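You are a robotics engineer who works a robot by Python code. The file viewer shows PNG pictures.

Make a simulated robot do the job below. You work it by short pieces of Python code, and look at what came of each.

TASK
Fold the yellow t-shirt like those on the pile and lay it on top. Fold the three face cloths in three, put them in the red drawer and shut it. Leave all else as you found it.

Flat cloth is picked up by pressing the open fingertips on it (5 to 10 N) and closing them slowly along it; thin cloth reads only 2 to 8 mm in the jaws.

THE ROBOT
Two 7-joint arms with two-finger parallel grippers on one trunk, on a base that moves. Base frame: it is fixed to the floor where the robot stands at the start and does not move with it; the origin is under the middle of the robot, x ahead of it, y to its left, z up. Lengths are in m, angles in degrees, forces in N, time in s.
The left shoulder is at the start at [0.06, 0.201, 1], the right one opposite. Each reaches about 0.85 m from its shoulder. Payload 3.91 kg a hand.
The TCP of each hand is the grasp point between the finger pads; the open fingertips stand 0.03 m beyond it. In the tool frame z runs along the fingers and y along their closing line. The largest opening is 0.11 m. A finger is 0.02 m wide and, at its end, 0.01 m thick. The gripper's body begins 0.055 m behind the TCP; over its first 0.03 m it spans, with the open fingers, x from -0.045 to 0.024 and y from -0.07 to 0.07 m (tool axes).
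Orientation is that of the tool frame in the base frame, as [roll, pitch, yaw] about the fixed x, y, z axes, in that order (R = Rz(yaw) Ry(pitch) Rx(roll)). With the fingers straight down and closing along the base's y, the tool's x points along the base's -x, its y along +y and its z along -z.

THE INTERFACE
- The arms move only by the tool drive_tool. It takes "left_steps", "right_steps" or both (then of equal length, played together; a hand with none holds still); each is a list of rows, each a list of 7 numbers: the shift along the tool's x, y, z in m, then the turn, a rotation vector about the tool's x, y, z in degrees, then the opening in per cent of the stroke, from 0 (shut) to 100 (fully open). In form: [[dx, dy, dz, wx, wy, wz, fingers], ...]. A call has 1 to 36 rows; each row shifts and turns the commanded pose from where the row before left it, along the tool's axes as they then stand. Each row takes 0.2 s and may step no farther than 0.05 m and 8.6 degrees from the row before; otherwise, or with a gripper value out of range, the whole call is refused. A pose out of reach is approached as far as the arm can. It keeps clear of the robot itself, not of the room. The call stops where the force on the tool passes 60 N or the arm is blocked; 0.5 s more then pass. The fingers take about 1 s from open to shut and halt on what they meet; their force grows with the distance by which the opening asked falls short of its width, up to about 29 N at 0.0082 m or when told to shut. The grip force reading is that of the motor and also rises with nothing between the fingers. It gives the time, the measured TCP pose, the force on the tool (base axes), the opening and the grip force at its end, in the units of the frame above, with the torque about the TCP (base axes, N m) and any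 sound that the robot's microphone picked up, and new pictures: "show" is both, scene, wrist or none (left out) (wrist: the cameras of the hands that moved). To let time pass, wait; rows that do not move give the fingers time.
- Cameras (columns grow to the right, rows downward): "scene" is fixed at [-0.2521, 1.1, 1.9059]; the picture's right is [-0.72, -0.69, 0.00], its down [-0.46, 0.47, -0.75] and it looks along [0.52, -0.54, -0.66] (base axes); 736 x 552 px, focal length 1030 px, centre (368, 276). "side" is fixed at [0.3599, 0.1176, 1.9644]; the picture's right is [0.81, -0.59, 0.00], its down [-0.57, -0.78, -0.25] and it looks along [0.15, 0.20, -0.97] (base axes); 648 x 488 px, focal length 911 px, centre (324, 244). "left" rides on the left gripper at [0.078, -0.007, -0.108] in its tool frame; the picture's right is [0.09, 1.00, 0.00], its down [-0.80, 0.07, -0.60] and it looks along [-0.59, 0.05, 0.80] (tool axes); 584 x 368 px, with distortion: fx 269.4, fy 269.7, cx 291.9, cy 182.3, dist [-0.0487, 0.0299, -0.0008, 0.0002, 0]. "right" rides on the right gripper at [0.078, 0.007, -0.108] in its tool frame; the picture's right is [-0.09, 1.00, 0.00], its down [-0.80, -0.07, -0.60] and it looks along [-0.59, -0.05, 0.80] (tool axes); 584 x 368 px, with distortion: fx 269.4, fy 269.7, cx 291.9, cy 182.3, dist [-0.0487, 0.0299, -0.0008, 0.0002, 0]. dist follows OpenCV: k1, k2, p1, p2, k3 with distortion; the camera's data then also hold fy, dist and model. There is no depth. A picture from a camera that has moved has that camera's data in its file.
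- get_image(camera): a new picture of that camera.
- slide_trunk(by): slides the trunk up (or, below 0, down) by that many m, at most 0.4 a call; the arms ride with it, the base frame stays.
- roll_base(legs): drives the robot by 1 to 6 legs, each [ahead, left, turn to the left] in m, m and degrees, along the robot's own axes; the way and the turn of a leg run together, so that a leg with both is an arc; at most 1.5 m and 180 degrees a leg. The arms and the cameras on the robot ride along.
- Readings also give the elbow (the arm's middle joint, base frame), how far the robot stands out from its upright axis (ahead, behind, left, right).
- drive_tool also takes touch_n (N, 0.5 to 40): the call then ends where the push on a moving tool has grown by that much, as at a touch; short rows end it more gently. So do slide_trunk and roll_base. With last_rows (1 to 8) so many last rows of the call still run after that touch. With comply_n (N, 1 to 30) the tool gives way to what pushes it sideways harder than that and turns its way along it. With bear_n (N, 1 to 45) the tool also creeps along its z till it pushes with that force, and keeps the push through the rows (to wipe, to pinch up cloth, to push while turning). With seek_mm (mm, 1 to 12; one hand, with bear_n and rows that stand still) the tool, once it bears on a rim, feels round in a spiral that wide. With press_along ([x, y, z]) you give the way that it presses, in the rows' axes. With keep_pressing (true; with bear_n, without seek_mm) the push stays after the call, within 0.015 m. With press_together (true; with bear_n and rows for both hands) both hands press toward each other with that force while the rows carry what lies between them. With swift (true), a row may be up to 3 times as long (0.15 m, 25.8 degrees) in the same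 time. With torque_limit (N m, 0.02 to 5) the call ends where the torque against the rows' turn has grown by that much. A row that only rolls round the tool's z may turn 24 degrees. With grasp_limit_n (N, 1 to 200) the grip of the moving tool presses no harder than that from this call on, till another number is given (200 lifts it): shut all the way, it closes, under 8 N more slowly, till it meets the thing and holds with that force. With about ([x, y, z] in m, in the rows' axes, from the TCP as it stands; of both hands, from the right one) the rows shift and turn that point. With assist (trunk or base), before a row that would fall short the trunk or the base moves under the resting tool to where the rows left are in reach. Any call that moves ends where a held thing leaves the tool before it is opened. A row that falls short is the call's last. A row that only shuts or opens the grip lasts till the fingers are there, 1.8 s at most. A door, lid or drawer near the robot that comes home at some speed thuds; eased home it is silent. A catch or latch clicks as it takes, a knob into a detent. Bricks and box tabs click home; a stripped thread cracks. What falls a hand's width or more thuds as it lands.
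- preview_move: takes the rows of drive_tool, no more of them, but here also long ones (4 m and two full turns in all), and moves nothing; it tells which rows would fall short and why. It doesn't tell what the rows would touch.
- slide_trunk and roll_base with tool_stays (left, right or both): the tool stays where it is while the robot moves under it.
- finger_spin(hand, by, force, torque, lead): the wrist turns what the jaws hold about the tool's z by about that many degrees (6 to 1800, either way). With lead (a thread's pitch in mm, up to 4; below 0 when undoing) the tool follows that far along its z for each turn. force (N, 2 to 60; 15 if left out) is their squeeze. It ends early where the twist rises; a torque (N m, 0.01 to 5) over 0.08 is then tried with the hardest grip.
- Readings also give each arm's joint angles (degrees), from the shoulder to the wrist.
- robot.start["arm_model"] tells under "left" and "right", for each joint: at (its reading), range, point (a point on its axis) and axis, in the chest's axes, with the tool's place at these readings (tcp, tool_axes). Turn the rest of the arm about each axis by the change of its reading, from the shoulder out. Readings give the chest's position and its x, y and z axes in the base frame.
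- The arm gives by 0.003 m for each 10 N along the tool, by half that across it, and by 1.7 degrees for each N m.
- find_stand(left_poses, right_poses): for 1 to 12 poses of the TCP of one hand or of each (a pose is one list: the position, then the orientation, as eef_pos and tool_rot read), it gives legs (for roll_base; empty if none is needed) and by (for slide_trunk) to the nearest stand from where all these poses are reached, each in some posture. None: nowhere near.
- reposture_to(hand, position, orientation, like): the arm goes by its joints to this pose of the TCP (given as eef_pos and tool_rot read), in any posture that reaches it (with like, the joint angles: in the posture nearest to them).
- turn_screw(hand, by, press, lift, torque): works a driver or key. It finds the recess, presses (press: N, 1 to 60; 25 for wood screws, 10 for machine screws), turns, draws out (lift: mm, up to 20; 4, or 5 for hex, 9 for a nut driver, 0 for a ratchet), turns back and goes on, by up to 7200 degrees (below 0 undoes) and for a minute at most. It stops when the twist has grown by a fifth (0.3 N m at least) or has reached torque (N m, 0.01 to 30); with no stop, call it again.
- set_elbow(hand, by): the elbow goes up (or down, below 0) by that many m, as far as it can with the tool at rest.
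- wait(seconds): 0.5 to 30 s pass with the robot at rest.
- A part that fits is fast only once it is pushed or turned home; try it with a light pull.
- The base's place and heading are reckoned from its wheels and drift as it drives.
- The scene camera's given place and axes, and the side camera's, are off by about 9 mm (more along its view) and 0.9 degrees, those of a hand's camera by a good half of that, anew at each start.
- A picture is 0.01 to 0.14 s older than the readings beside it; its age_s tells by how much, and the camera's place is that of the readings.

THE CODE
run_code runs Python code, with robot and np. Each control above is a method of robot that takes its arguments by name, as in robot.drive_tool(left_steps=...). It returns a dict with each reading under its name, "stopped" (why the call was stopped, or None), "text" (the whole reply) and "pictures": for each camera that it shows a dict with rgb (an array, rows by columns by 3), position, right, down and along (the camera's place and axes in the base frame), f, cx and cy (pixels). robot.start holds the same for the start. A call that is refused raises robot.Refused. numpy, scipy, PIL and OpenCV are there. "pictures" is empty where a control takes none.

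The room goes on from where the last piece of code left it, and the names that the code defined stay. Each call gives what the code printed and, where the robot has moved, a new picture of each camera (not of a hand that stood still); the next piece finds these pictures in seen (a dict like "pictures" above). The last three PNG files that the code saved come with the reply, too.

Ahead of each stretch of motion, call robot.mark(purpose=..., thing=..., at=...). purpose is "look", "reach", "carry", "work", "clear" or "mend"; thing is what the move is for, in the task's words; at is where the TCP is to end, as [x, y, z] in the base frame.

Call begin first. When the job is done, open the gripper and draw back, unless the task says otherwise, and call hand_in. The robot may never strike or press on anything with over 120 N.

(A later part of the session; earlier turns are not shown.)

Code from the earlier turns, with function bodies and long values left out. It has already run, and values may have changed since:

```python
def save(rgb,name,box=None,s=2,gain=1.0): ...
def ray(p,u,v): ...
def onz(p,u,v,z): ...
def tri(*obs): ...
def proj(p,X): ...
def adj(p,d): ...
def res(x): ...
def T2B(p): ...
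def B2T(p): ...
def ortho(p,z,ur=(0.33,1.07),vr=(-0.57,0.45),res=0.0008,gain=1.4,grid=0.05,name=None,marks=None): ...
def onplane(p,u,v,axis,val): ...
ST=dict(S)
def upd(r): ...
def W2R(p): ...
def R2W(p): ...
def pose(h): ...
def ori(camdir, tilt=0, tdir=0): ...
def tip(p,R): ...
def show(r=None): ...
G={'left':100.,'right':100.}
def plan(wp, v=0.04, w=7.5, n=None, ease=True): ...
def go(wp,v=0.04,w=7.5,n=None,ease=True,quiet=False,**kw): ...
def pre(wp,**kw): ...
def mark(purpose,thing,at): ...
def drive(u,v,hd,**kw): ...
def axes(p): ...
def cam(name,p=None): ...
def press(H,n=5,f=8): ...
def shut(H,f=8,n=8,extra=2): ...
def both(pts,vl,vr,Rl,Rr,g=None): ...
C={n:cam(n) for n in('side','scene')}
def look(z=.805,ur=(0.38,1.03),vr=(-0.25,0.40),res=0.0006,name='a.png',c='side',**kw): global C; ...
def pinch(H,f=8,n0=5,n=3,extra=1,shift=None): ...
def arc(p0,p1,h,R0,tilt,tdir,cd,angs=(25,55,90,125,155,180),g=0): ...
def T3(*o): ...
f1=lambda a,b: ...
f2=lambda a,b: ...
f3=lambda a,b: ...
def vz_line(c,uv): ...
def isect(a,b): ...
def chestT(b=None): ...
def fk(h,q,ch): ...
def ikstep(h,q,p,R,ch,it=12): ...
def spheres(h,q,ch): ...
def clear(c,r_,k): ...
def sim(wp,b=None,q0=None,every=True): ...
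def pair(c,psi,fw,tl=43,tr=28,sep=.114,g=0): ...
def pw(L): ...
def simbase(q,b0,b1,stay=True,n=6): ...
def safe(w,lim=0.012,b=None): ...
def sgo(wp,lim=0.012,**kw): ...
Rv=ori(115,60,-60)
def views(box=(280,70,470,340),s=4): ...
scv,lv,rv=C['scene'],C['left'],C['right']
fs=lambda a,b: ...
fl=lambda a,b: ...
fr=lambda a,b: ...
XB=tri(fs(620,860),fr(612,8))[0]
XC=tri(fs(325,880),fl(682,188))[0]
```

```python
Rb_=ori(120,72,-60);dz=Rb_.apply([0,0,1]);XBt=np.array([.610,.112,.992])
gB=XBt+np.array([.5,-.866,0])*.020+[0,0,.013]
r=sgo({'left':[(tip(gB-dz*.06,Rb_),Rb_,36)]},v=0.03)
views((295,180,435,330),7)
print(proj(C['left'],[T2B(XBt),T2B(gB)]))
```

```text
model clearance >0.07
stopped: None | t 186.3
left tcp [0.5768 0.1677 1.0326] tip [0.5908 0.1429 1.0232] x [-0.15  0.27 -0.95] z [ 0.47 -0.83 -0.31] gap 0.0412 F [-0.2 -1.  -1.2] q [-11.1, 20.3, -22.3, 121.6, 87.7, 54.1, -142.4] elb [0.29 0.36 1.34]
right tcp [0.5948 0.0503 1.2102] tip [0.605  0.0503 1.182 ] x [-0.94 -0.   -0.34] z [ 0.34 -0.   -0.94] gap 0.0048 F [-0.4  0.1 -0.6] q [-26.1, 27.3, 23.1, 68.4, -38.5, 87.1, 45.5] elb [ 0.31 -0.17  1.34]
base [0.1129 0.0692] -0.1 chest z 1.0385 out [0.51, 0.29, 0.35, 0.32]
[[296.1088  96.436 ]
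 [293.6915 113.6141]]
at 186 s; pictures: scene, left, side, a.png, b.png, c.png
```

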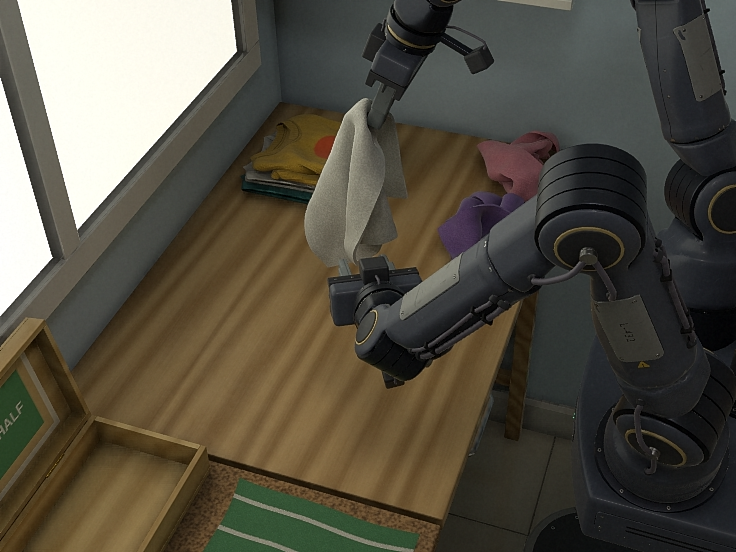

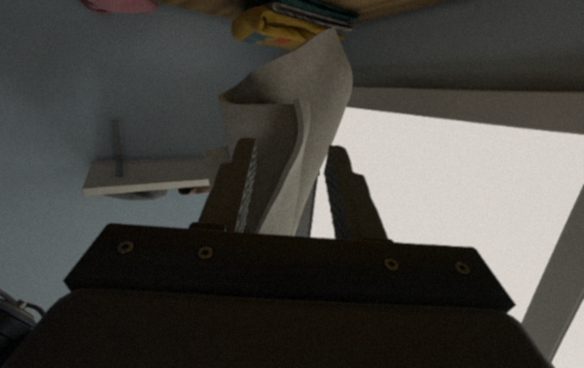

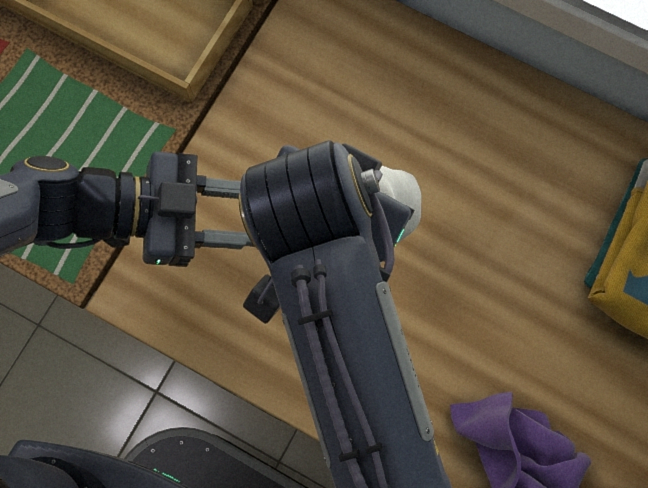

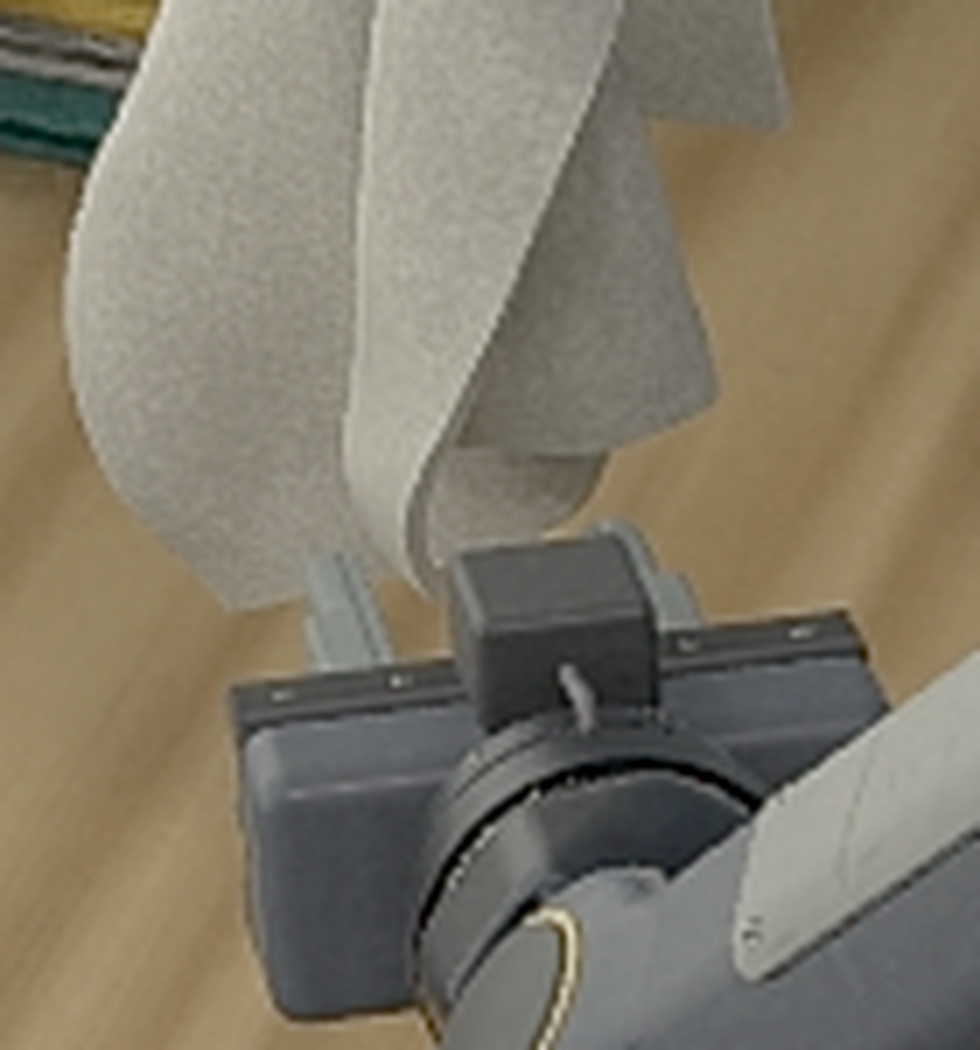

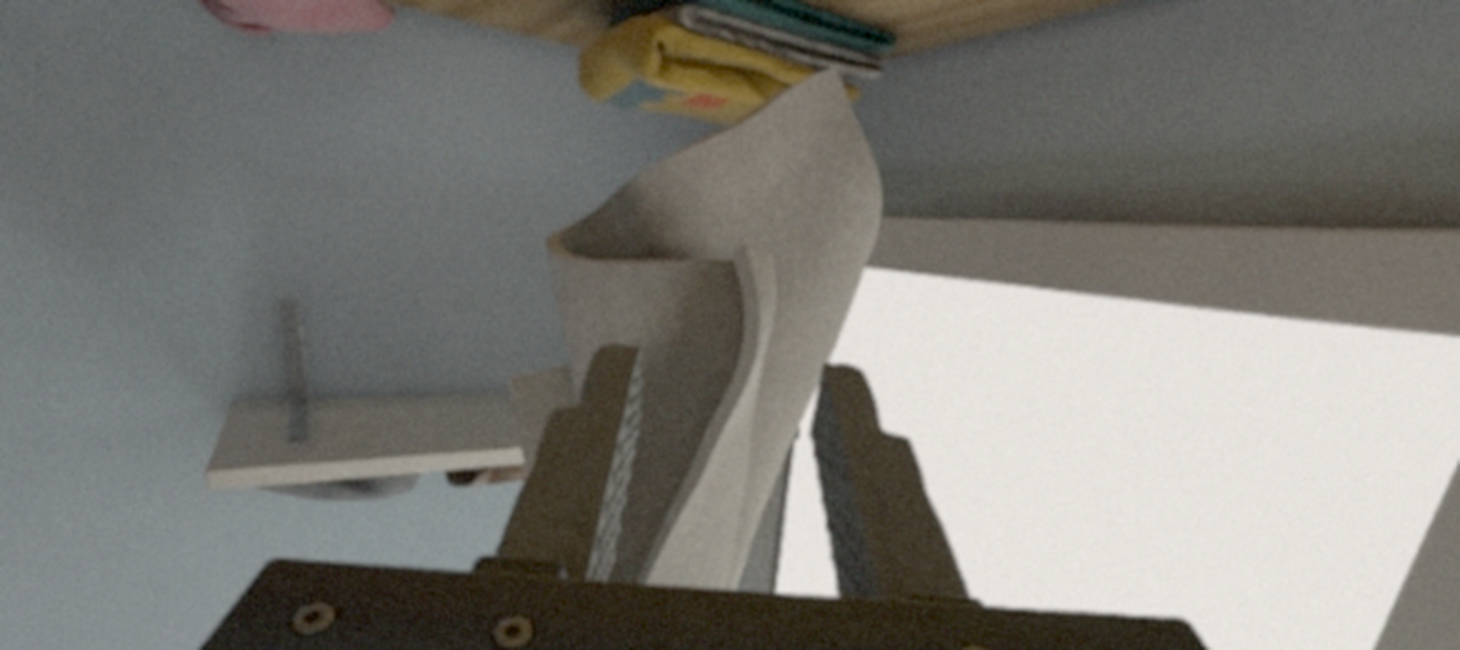

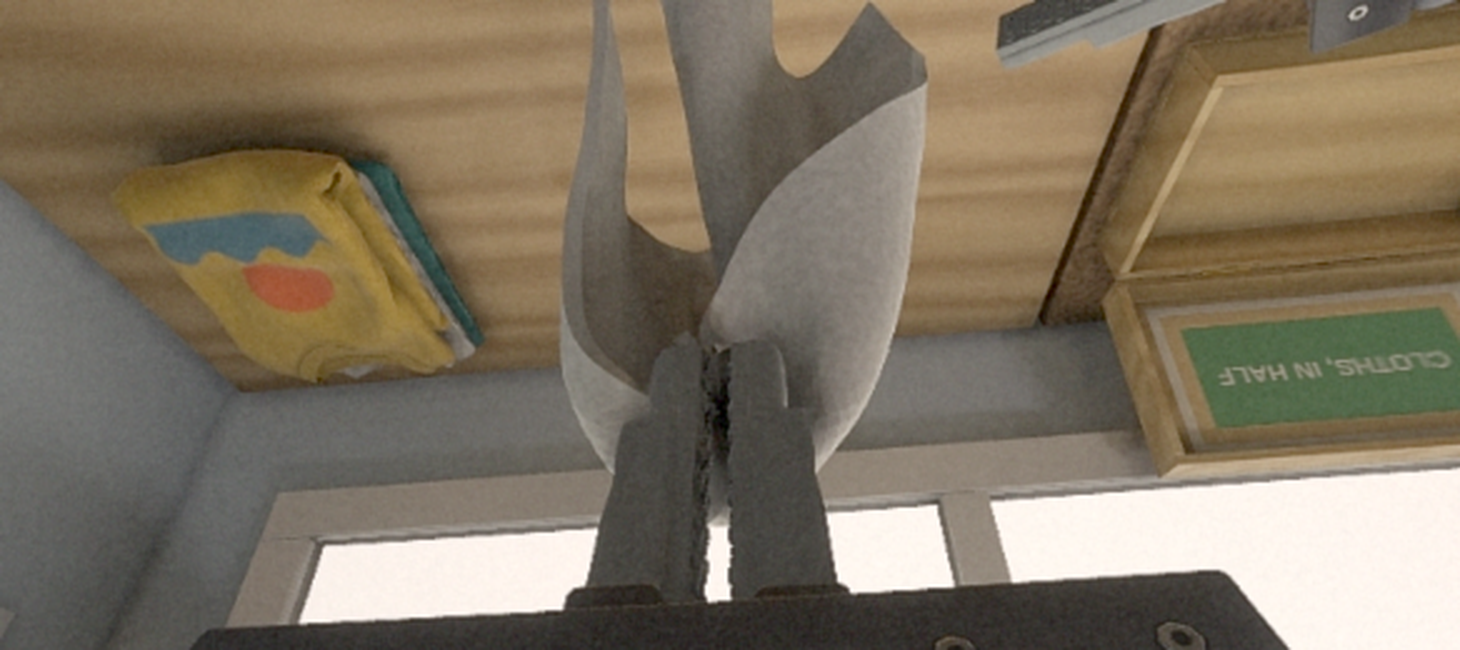

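```python
r=go({'left':[(tip(gB+[-.002,-.001,0],Rb_),Rb_,34)]},v=0.015,quiet=True)
def grip(H,g,n=1):
    r=upd(robot.drive_tool(**{h+'_steps':[[0,0,0,0,0,0,g]]*n for h in H}))
    for h in H:G[h]=float(g)
    print('gaps',ST['left_finger_gap'],ST['right_finger_gap'],'grip',ST['left_gripper_force'],ST['right_gripper_force'],r['stopped']);return r
r=grip(['left'],0)
views((295,180,435,330),7)
```

```text
gaps 0.0029 0.0048 grip 29.4 29.1 None
at 191 s; pictures: scene, left, side, a.png, b.png, c.png
```

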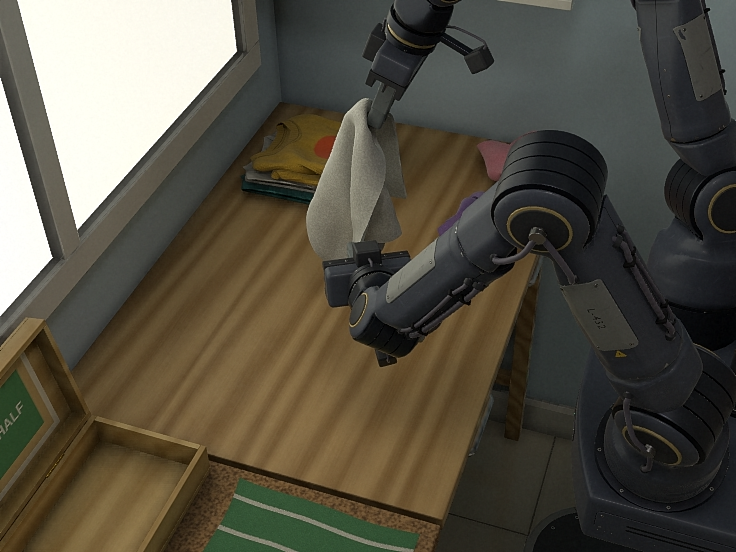

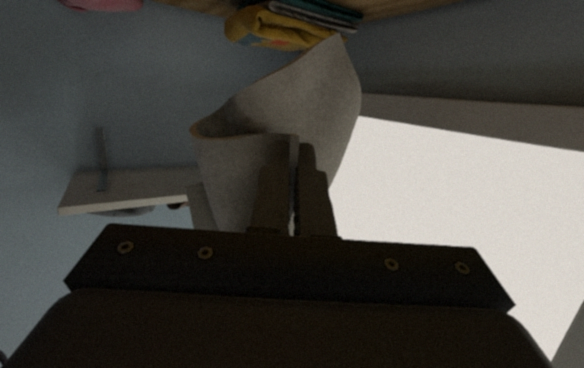

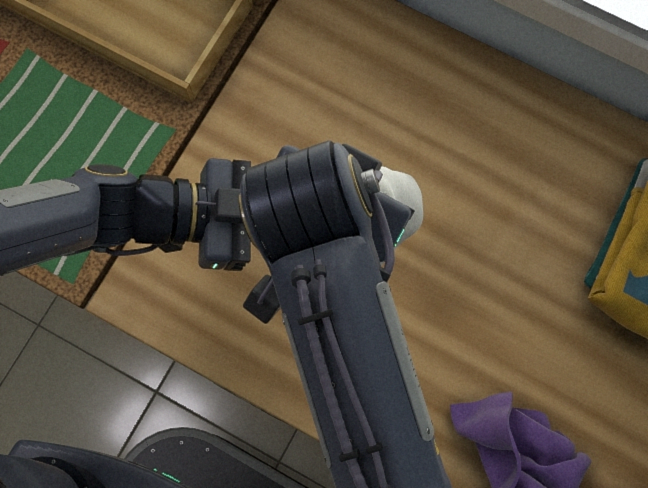

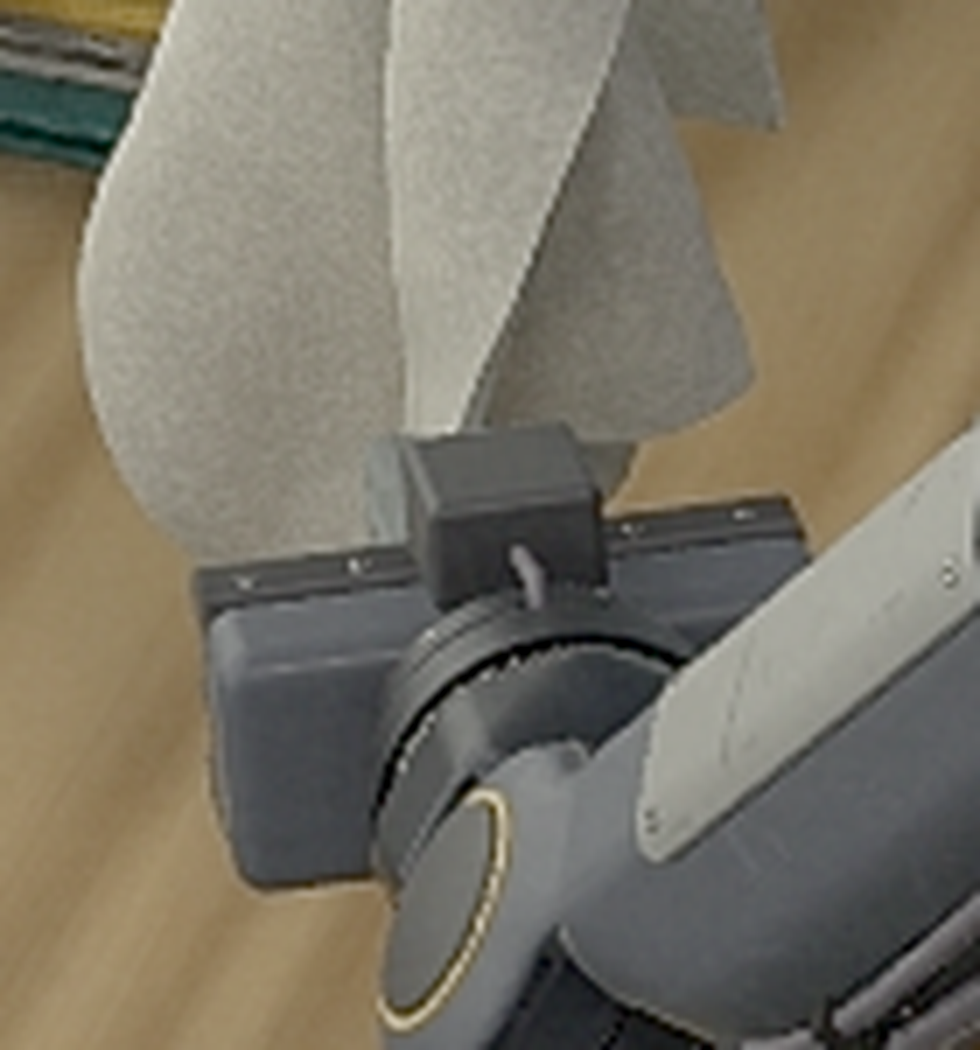

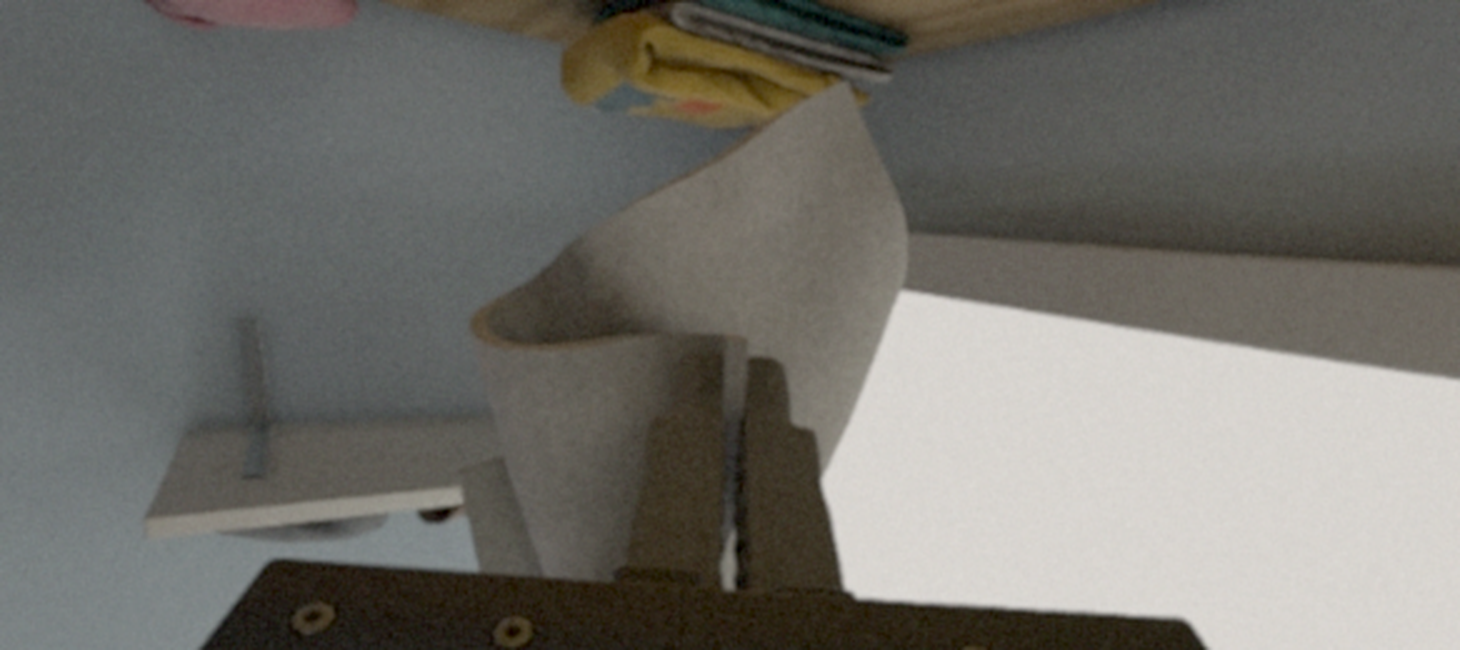

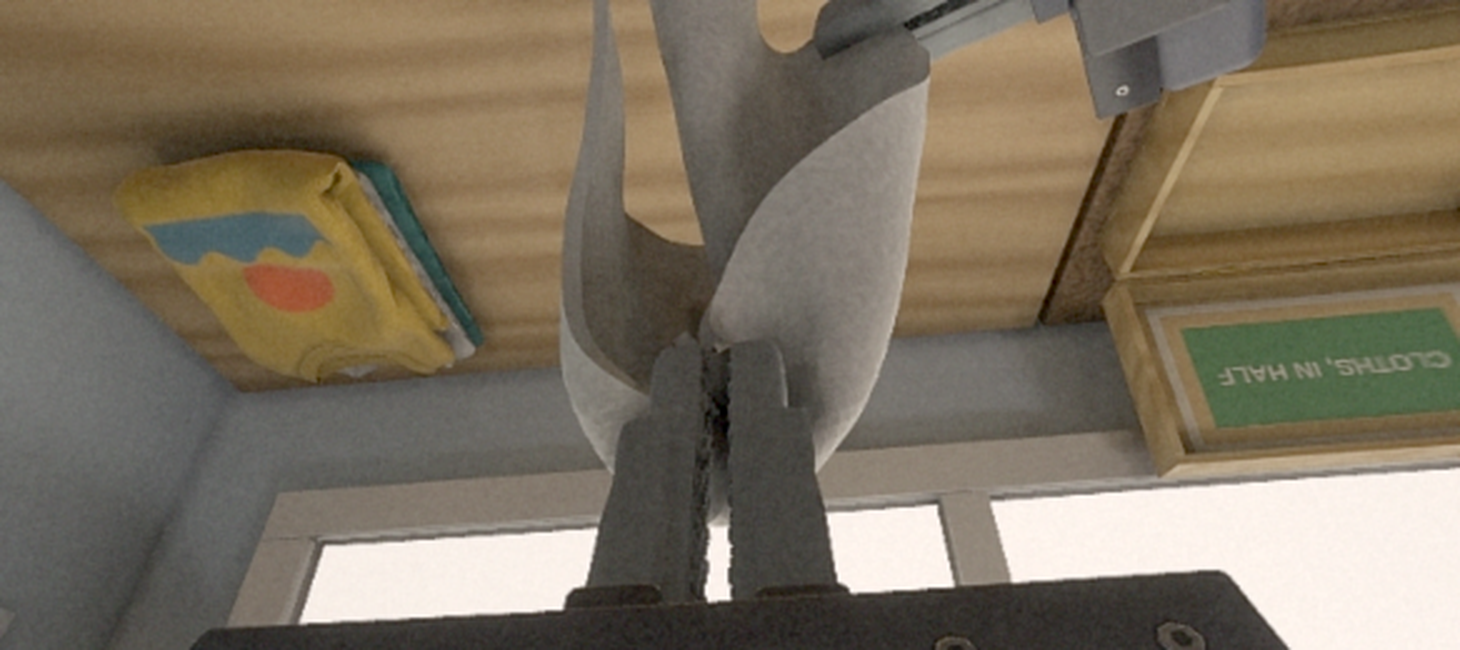

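```python
mark('work','white face cloth',[0.63,0.15,1.21])
RLd=ori(90,10,-90);RRh=ori(240,70,60)
w={'left':[(tip([.625,.17,1.07],ori(105,45,-75)),ori(105,45,-75),0),(tip([.63,.17,1.16],ori(95,22,-85)),ori(95,22,-85),0),(tip([.63,.15,1.18],RLd),RLd,0)],
   'right':[(tip([.61,.02,1.15],ori(200,35,20)),ori(200,35,20),0),(tip([.61,.03,1.08],ori(225,55,45)),ori(225,55,45),0),(tip([.605,.05,1.03],RRh),RRh,0)]}
r=sgo(w,v=0.025)
r=grip(['right'],40)
mark('reach','white face cloth',[0.62,0.10,0.97])
r=sgo({'right':[(tip([.565,-.02,.98],RRh),RRh,45)]},v=0.025)
views((240,100,460,400),3.5)
```

```text
0 err 0.000 {} ('l', [-26, 23, -33, 91, 41, 66, -97], [0.29, 0.32, 1.35]) ('r', [-12, 13, 26, 93, -36, 56, 26], [0.25, -0.23, 1.35])
1 err 0.000 {} ('l', [-36, 30, -36, 60, 19, 92, -80], [0.31, 0.28, 1.35]) ('r', [23, 13, 45, 115, 0, 14, -35], [0.24, -0.28, 1.34])
2 err 0.000 {'shelf': (0.0, 'r', 11), 'wall': (0.062, 'r', 7)} ('l', [-40, 37, -36, 48, 11, 102, -79], [0.33, 0.24, 1.34]) ('r', [50, 44, 70, 119, -4, 5, -63], [0.33, -0.39, 1.21])

every row is in reach
Traceback (most recent call last):
  File "code60", line 6, in <module>
    r=sgo(w,v=0.025)
  File "code41", line 5, in sgo
    print(t);raise RuntimeError('not run')
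             ^^^^^^^^^^^^^^^^^^^^^^^^^^^^^
RuntimeError: not run
at 191 s; pictures: scene, side
```

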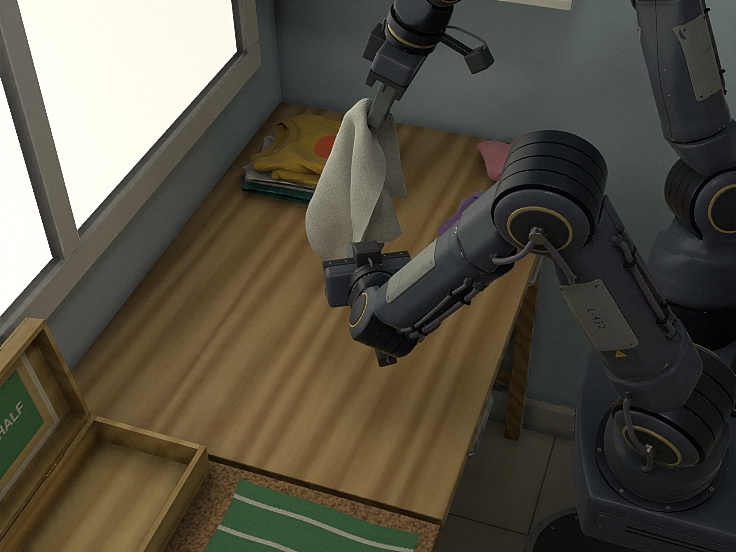

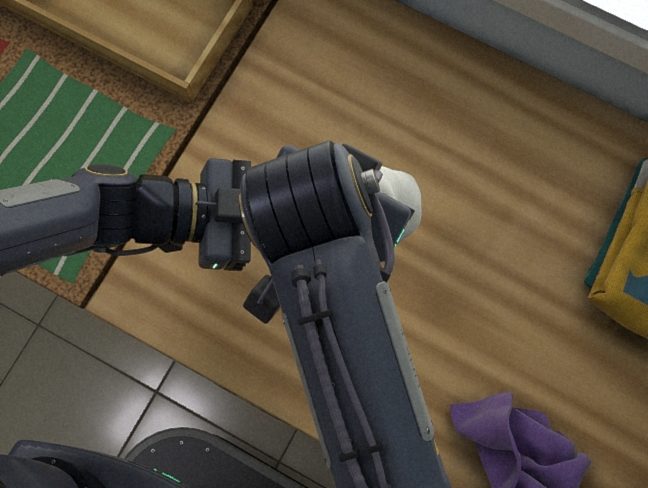

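```python
RRh=ori(268,68,88)
w={'left':[(tip([.62,.17,1.07],ori(105,45,-75)),ori(105,45,-75),0),(tip([.615,.17,1.16],ori(95,22,-85)),ori(95,22,-85),0),(tip([.61,.15,1.18],RLd),RLd,0)],
   'right':[(tip([.60,.02,1.14],ori(215,18,70)),ori(215,18,70),0),(tip([.60,.04,1.07],ori(250,42,92)),ori(250,42,92),0),(tip([.60,.07,1.02],RRh),RRh,0)]}
sim(w)
r=sgo(w,v=0.025)
r=grip(['right'],40)
mark('reach','white face cloth',[0.61,0.10,0.97])
r=sgo({'right':[(tip([.595,-.01,.99],RRh),RRh,45)]},v=0.025)
views((240,100,460,400),3.5)
```

```text
0 err 0.000 {} ('l', [-26, 22, -33, 92, 40, 65, -97], [0.29, 0.32, 1.35]) ('r', [-5, 26, 32, 73, -20, 82, 0], [0.32, -0.23, 1.33])
1 err 0.000 {'shelf': (0.019, 'r', 7)} ('l', [-37, 27, -36, 64, 17, 91, -80], [0.3, 0.28, 1.35]) ('r', [19, 33, 47, 85, -3, 64, -48], [0.35, -0.29, 1.28])
2 err 0.000 {'shelf': (-0.032, 'r', 10)} ('l', [-43, 33, -36, 54, 9, 100, -78], [0.31, 0.25, 1.35]) ('r', [39, 52, 62, 99, 5, 41, -85], [0.38, -0.36, 1.18])
0 err 0.000 {} ('l', [-26, 22, -33, 92, 40, 65, -97], [0.29, 0.32, 1.35]) ('r', [-5, 26, 32, 73, -20, 82, 0], [0.32, -0.23, 1.33])
1 err 0.000 {'shelf': (0.019, 'r', 7)} ('l', [-37, 27, -36, 64, 17, 91, -80], [0.3, 0.28, 1.35]) ('r', [19, 33, 47, 85, -3, 64, -48], [0.35, -0.29, 1.28])
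2 err 0.000 {'shelf': (-0.032, 'r', 10)} ('l', [-43, 33, -36, 54, 9, 100, -78], [0.31, 0.25, 1.35]) ('r', [39, 52, 62, 99, 5, 41, -85], [0.38, -0.36, 1.18])

every row is in reach
Traceback (most recent call last):
  File "code61", line 6, in <module>
    r=sgo(w,v=0.025)
  File "code41", line 5, in sgo
    print(t);raise RuntimeError('not run')
             ^^^^^^^^^^^^^^^^^^^^^^^^^^^^^
RuntimeError: not run
at 191 s; pictures: scene, side
```

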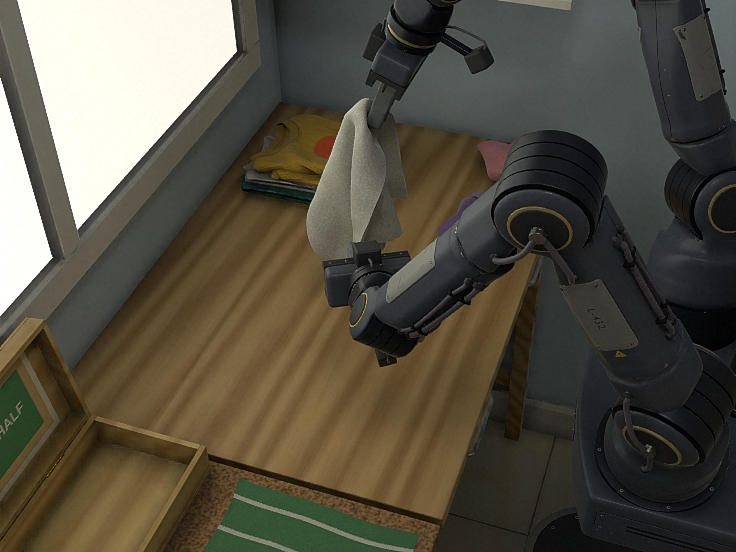

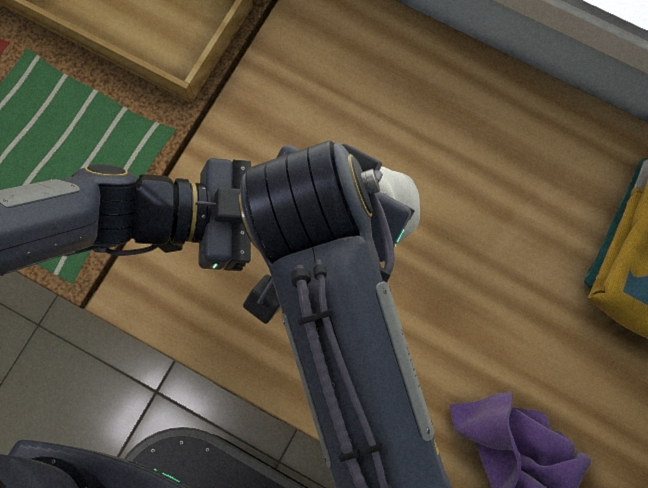

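```python
RRh=ori(265,58,85)
def hw(du,dv):
    o=np.array([du,dv,0])
    return {'left':[(tip(o+[.62,.16,1.07],ori(105,45,-75)),ori(105,45,-75),0),(tip(o+[.61,.15,1.15],ori(95,22,-85)),ori(95,22,-85),0),(tip(o+[.60,.12,1.175],RLd),RLd,0)],
   'right':[(tip(o+[.595,.02,1.14],ori(215,16,60)),ori(215,16,60),0),(tip(o+[.59,.03,1.07],ori(250,38,85)),ori(250,38,85),0),(tip(o+[.59,.05,1.02],RRh),RRh,0)]}
sim(hw(-.033,.091),[.08,.16,0,1.0385])
r=drive(0.08,0.16,0)
r=sgo(hw(-.033,.091),v=0.025)
r=grip(['right'],40)
mark('reach','white face cloth',[0.57,0.18,0.97])
r=sgo({'right':[(tip([.555,.06,1.0],RRh),RRh,45)]},v=0.025)
views((240,130,460,430),3.5)
```

```text
0 err 0.000 {} ('l', [-27, 22, -32, 92, 40, 64, -96], [0.25, 0.41, 1.35]) ('r', [-7, 25, 32, 74, -23, 81, 2], [0.28, -0.13, 1.33])
1 err 0.000 {} ('l', [-40, 27, -35, 67, 17, 88, -78], [0.26, 0.37, 1.36]) ('r', [19, 28, 45, 90, -4, 60, -48], [0.29, -0.2, 1.3])
2 err 0.000 {'shelf': (0.055, 'r', 7)} ('l', [-46, 34, -36, 56, 9, 98, -74], [0.27, 0.33, 1.35]) ('r', [37, 41, 58, 101, 4, 42, -79], [0.32, -0.26, 1.23])
stopped: None | t 192.6
left tcp [0.5714 0.2109 1.0139] tip [0.5858 0.1863 1.0047] x [-0.16  0.26 -0.95] z [ 0.48 -0.82 -0.31] gap 0.0029 F [ 0.2 -0.7 -1. ] q [-15.5, 28.7, -19.9, 118.3, 98.8, 51.0, -147.5] elb [0.3  0.42 1.33]
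right tcp [0.562  0.1414 1.2104] tip [0.5722 0.1414 1.1822] x [-0.94 -0.   -0.34] z [ 0.34  0.   -0.94] gap 0.0048 F [-0.3  0.3 -0.7] q [-26.1, 27.3, 23.1, 68.5, -38.5, 87.0, 45.6] elb [ 0.28 -0.08  1.34]
base [0.0812 0.1527] 0.4 chest z 1.0392 out [0.52, 0.29, 0.32, 0.32]
model clearance 0.054
stopped: None | t 196.6
left tcp [0.567  0.2142 1.2034] tip [0.567  0.2091 1.1738] x [ 0.    0.99 -0.17] z [ 0.   -0.17 -0.99] gap 0.0029 F [-0.3 -0.6 -3.9] q [-46.7, 33.3, -35.4, 57.1, 8.8, 97.4, -73.7] elb [0.27 0.33 1.35]
right tcp [0.5549 0.115  1.0366] tip [0.5571 0.1404 1.0209] x [-0.04 -0.52 -0.85] z [ 0.07  0.85 -0.52] gap 0.0041 F [0.1 0.9 2.8] q [37.4, 40.2, 57.7, 101.8, 5.4, 41.6, -80.3] elb [ 0.32 -0.26  1.24]
base [0.0812 0.1527] 0.3 chest z 1.0396 out [0.54, 0.29, 0.3, 0.5]
gaps 0.0029 0.0441 grip 28.8 0.1 None
model clearance 0.047
stopped: None | t 200.1
left tcp [0.5668 0.2144 1.2045] tip [0.5668 0.2092 1.175 ] x [-0.    0.98 -0.17] z [-0.   -0.17 -0.98] gap 0.0029 F [ 0.1 -0.4 -0.7] q [-46.6, 33.3, -35.4, 56.9, 8.9, 97.6, -73.8] elb [0.27 0.33 1.35]
right tcp [0.5521 0.0346 1.0165] tip [0.5542 0.06   1.0006] x [-0.05 -0.53 -0.85] z [ 0.07  0.85 -0.53] gap 0.0501 F [-0.   0.2 -0.1] q [50.1, 39.9, 59.5, 101.0, 5.3, 50.3, -88.1] elb [ 0.28 -0.29  1.23]
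base [0.0812 0.1527] 0.3 chest z 1.0395 out [0.54, 0.29, 0.3, 0.53]
at 201 s; pictures: scene, right, left, side, a.png, b.png, c.png
```

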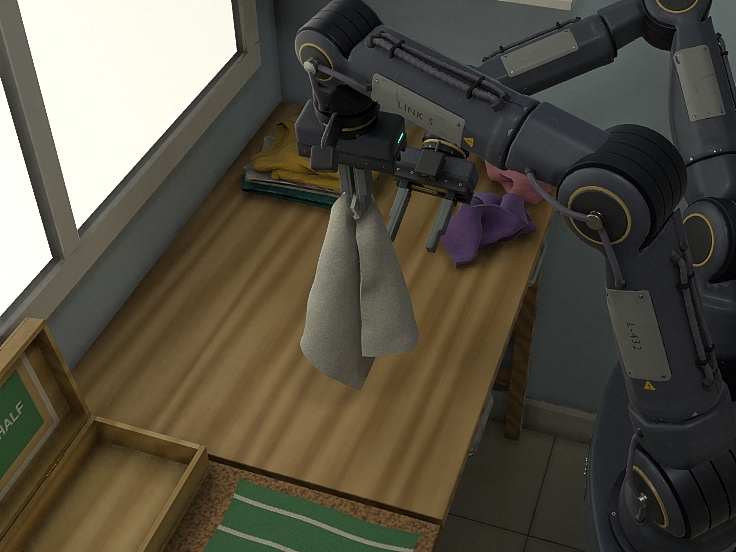

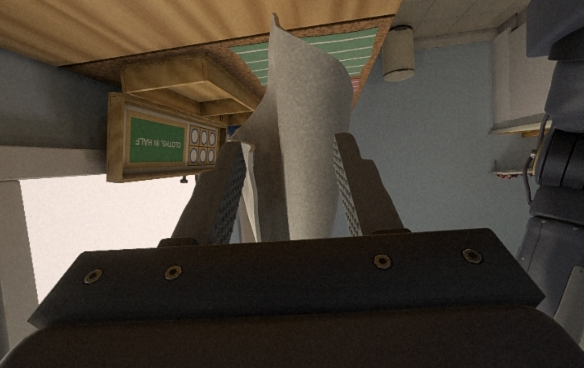

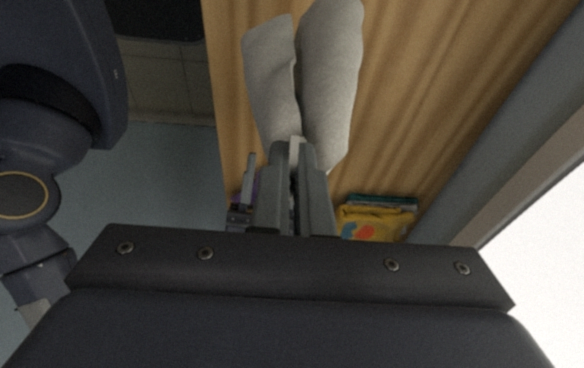

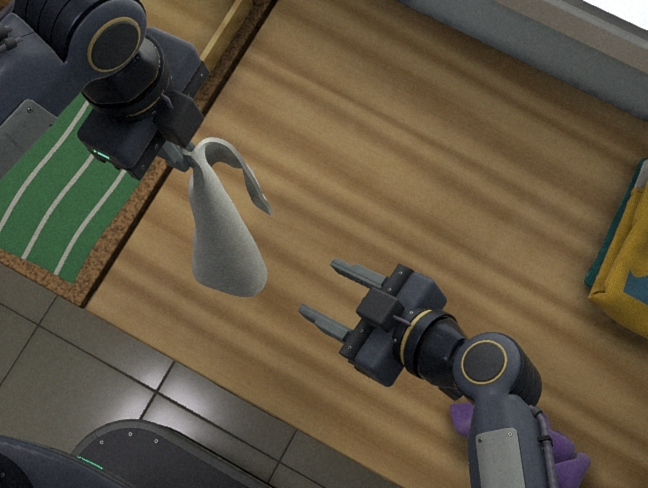

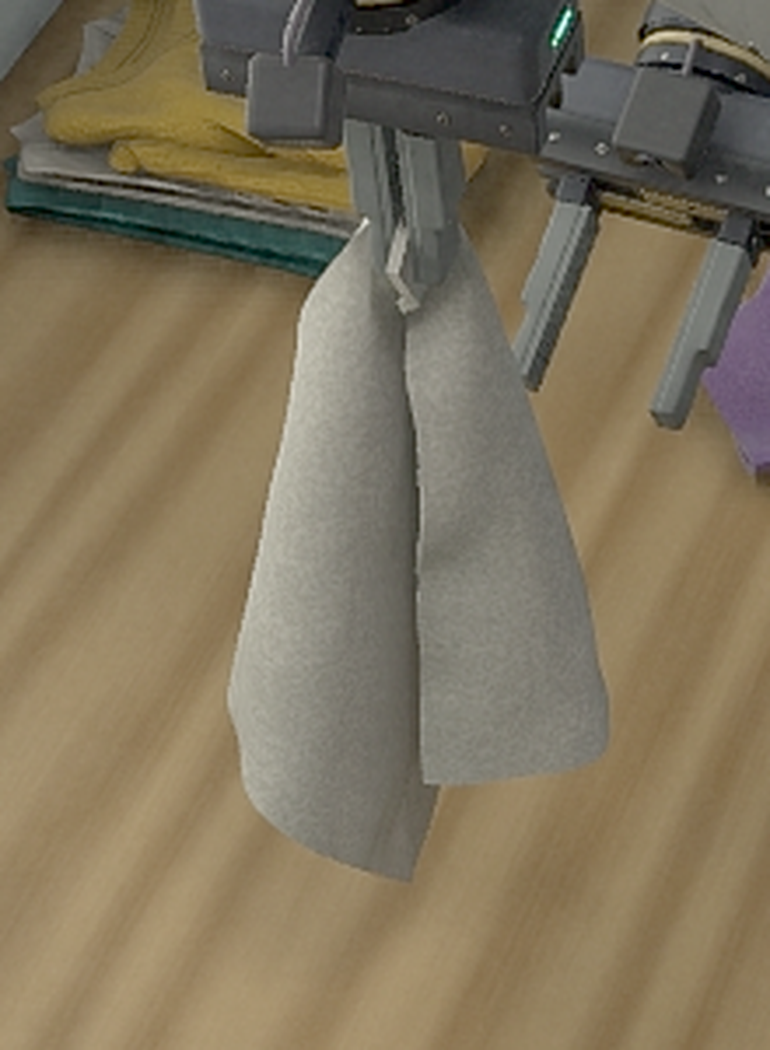

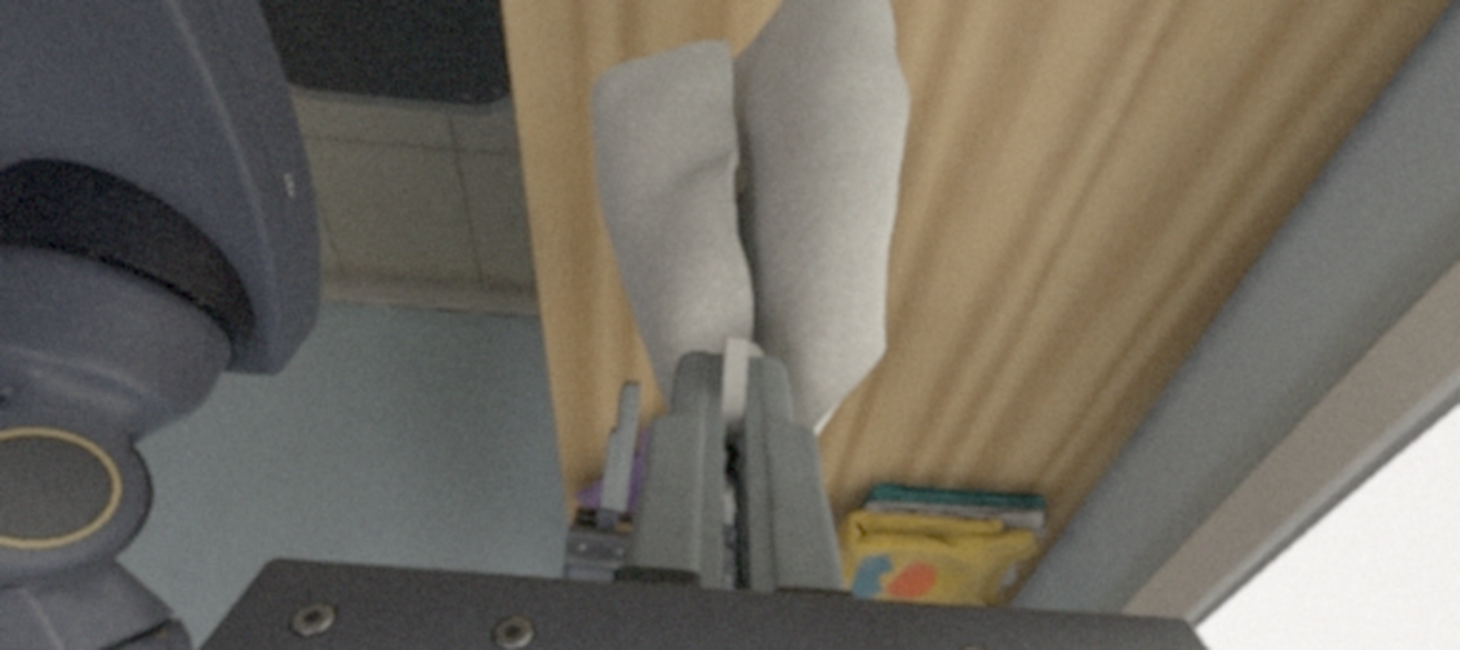

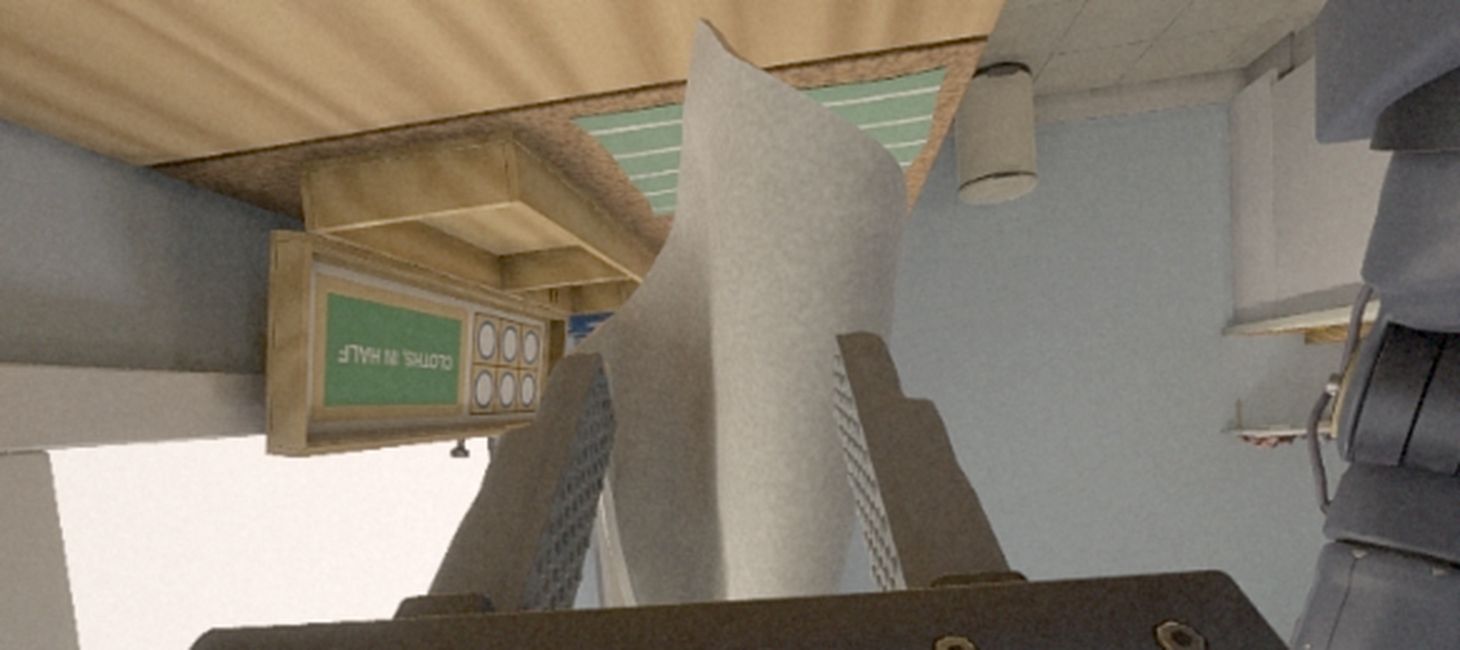

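```python
scv,lv,rv,sdv=C['scene'],C['left'],C['right'],C['side']
print('D',T3((scv,357.5,382),(rv,281,8)),'C',T3((scv,361,353.5),(lv,290,17)))
for z in(.95,.97,.99,1.01):
    X=onz(sdv,271,213,z);print(z,B2T(X),proj(rv,X))
ortho(sdv,.98,(0.46,.70),(.06,.30),0.0003,grid=.02,name='a.png')
save(rv['rgb'],'b.png',(190,80,330,250),6,1.5)
```

```text
D (array([0.5774, 0.1938, 0.8501]), [0.0087, 0.0087]) C (array([0.5632, 0.2239, 0.9464]), [0.0046, 0.0046])
0.95 [0.6143 0.1614 0.95  ] [[238.201  105.5852]]
0.97 [0.6096 0.1573 0.97  ] [[243.4227 125.3518]]
0.99 [0.6049 0.1533 0.99  ] [[248.8139 145.6983]]
1.01 [0.6003 0.1493 1.01  ] [[254.378  166.6227]]
at 201 s; pictures: a.png, b.png
```

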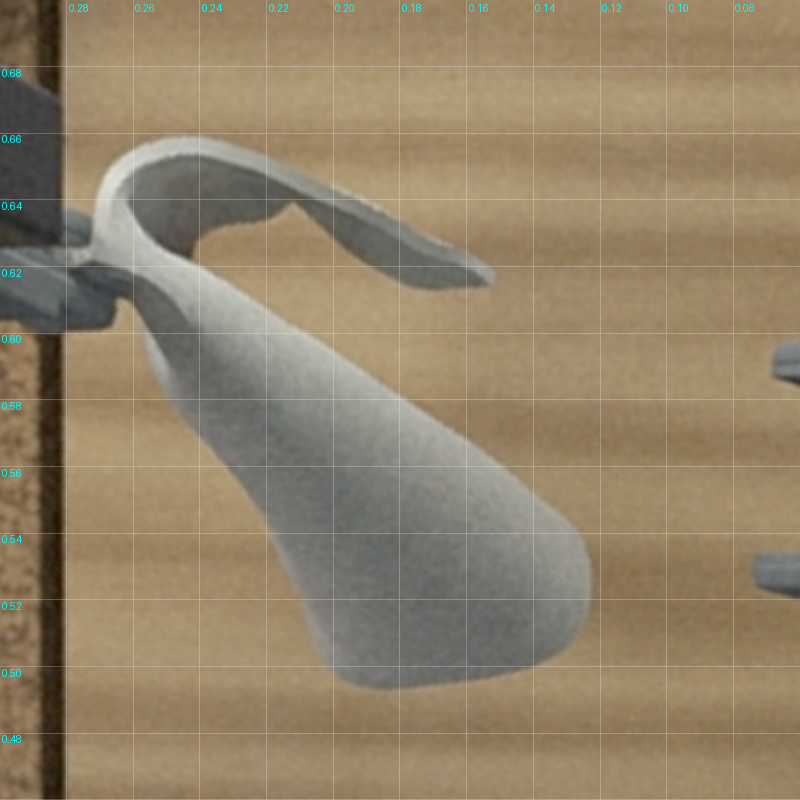

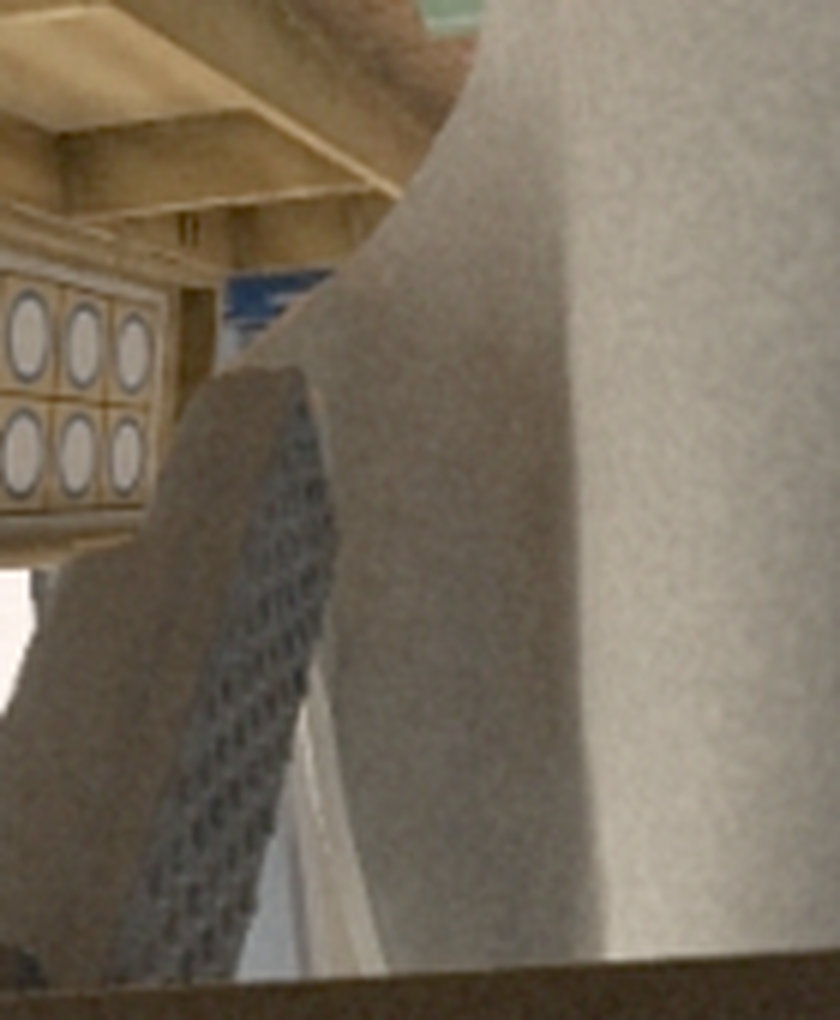

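```python
Ra_=ori(256,62,76);dz=Ra_.apply([0,0,1]);XA=np.array([.613,.150,.988]);dh=np.array([np.cos(np.radians(76)),np.sin(np.radians(76)),0])
gA=XA+dh*.022+[0,0,.008]
r=sgo({'right':[(tip(gA-dz*.065,Ra_),Ra_,38)]},v=0.025)
views((280,180,460,400),4.5)
print(proj(C['right'],[T2B(XA),T2B(gA)]))
ortho(C['side'],.99,(0.46,.70),(.06,.30),0.0003,grid=.02,name='b.png')
```

```text
model clearance 0.048
stopped: None | t 206.4
left tcp [0.5668 0.2145 1.2045] tip [0.5668 0.2093 1.175 ] x [-0.    0.98 -0.17] z [-0.   -0.17 -0.98] gap 0.0029 F [ 0.1 -0.2 -0.8] q [-46.6, 33.3, -35.4, 56.9, 8.9, 97.6, -73.7] elb [0.27 0.33 1.35]
right tcp [0.5988 0.0905 1.0409] tip [0.6053 0.1162 1.0268] x [-0.12 -0.45 -0.88] z [ 0.22  0.86 -0.47] gap 0.043 F [-0.3  0.3 -0.4] q [40.0, 41.8, 57.5, 98.6, 7.6, 37.1, -80.1] elb [ 0.31 -0.27  1.23]
base [0.0812 0.1527] 0.3 chest z 1.0396 out [0.56, 0.29, 0.3, 0.51]
[[287.6286  90.5352]
 [290.198  106.5982]]
at 207 s; pictures: scene, right, side, a.png, c.png, b.png
```

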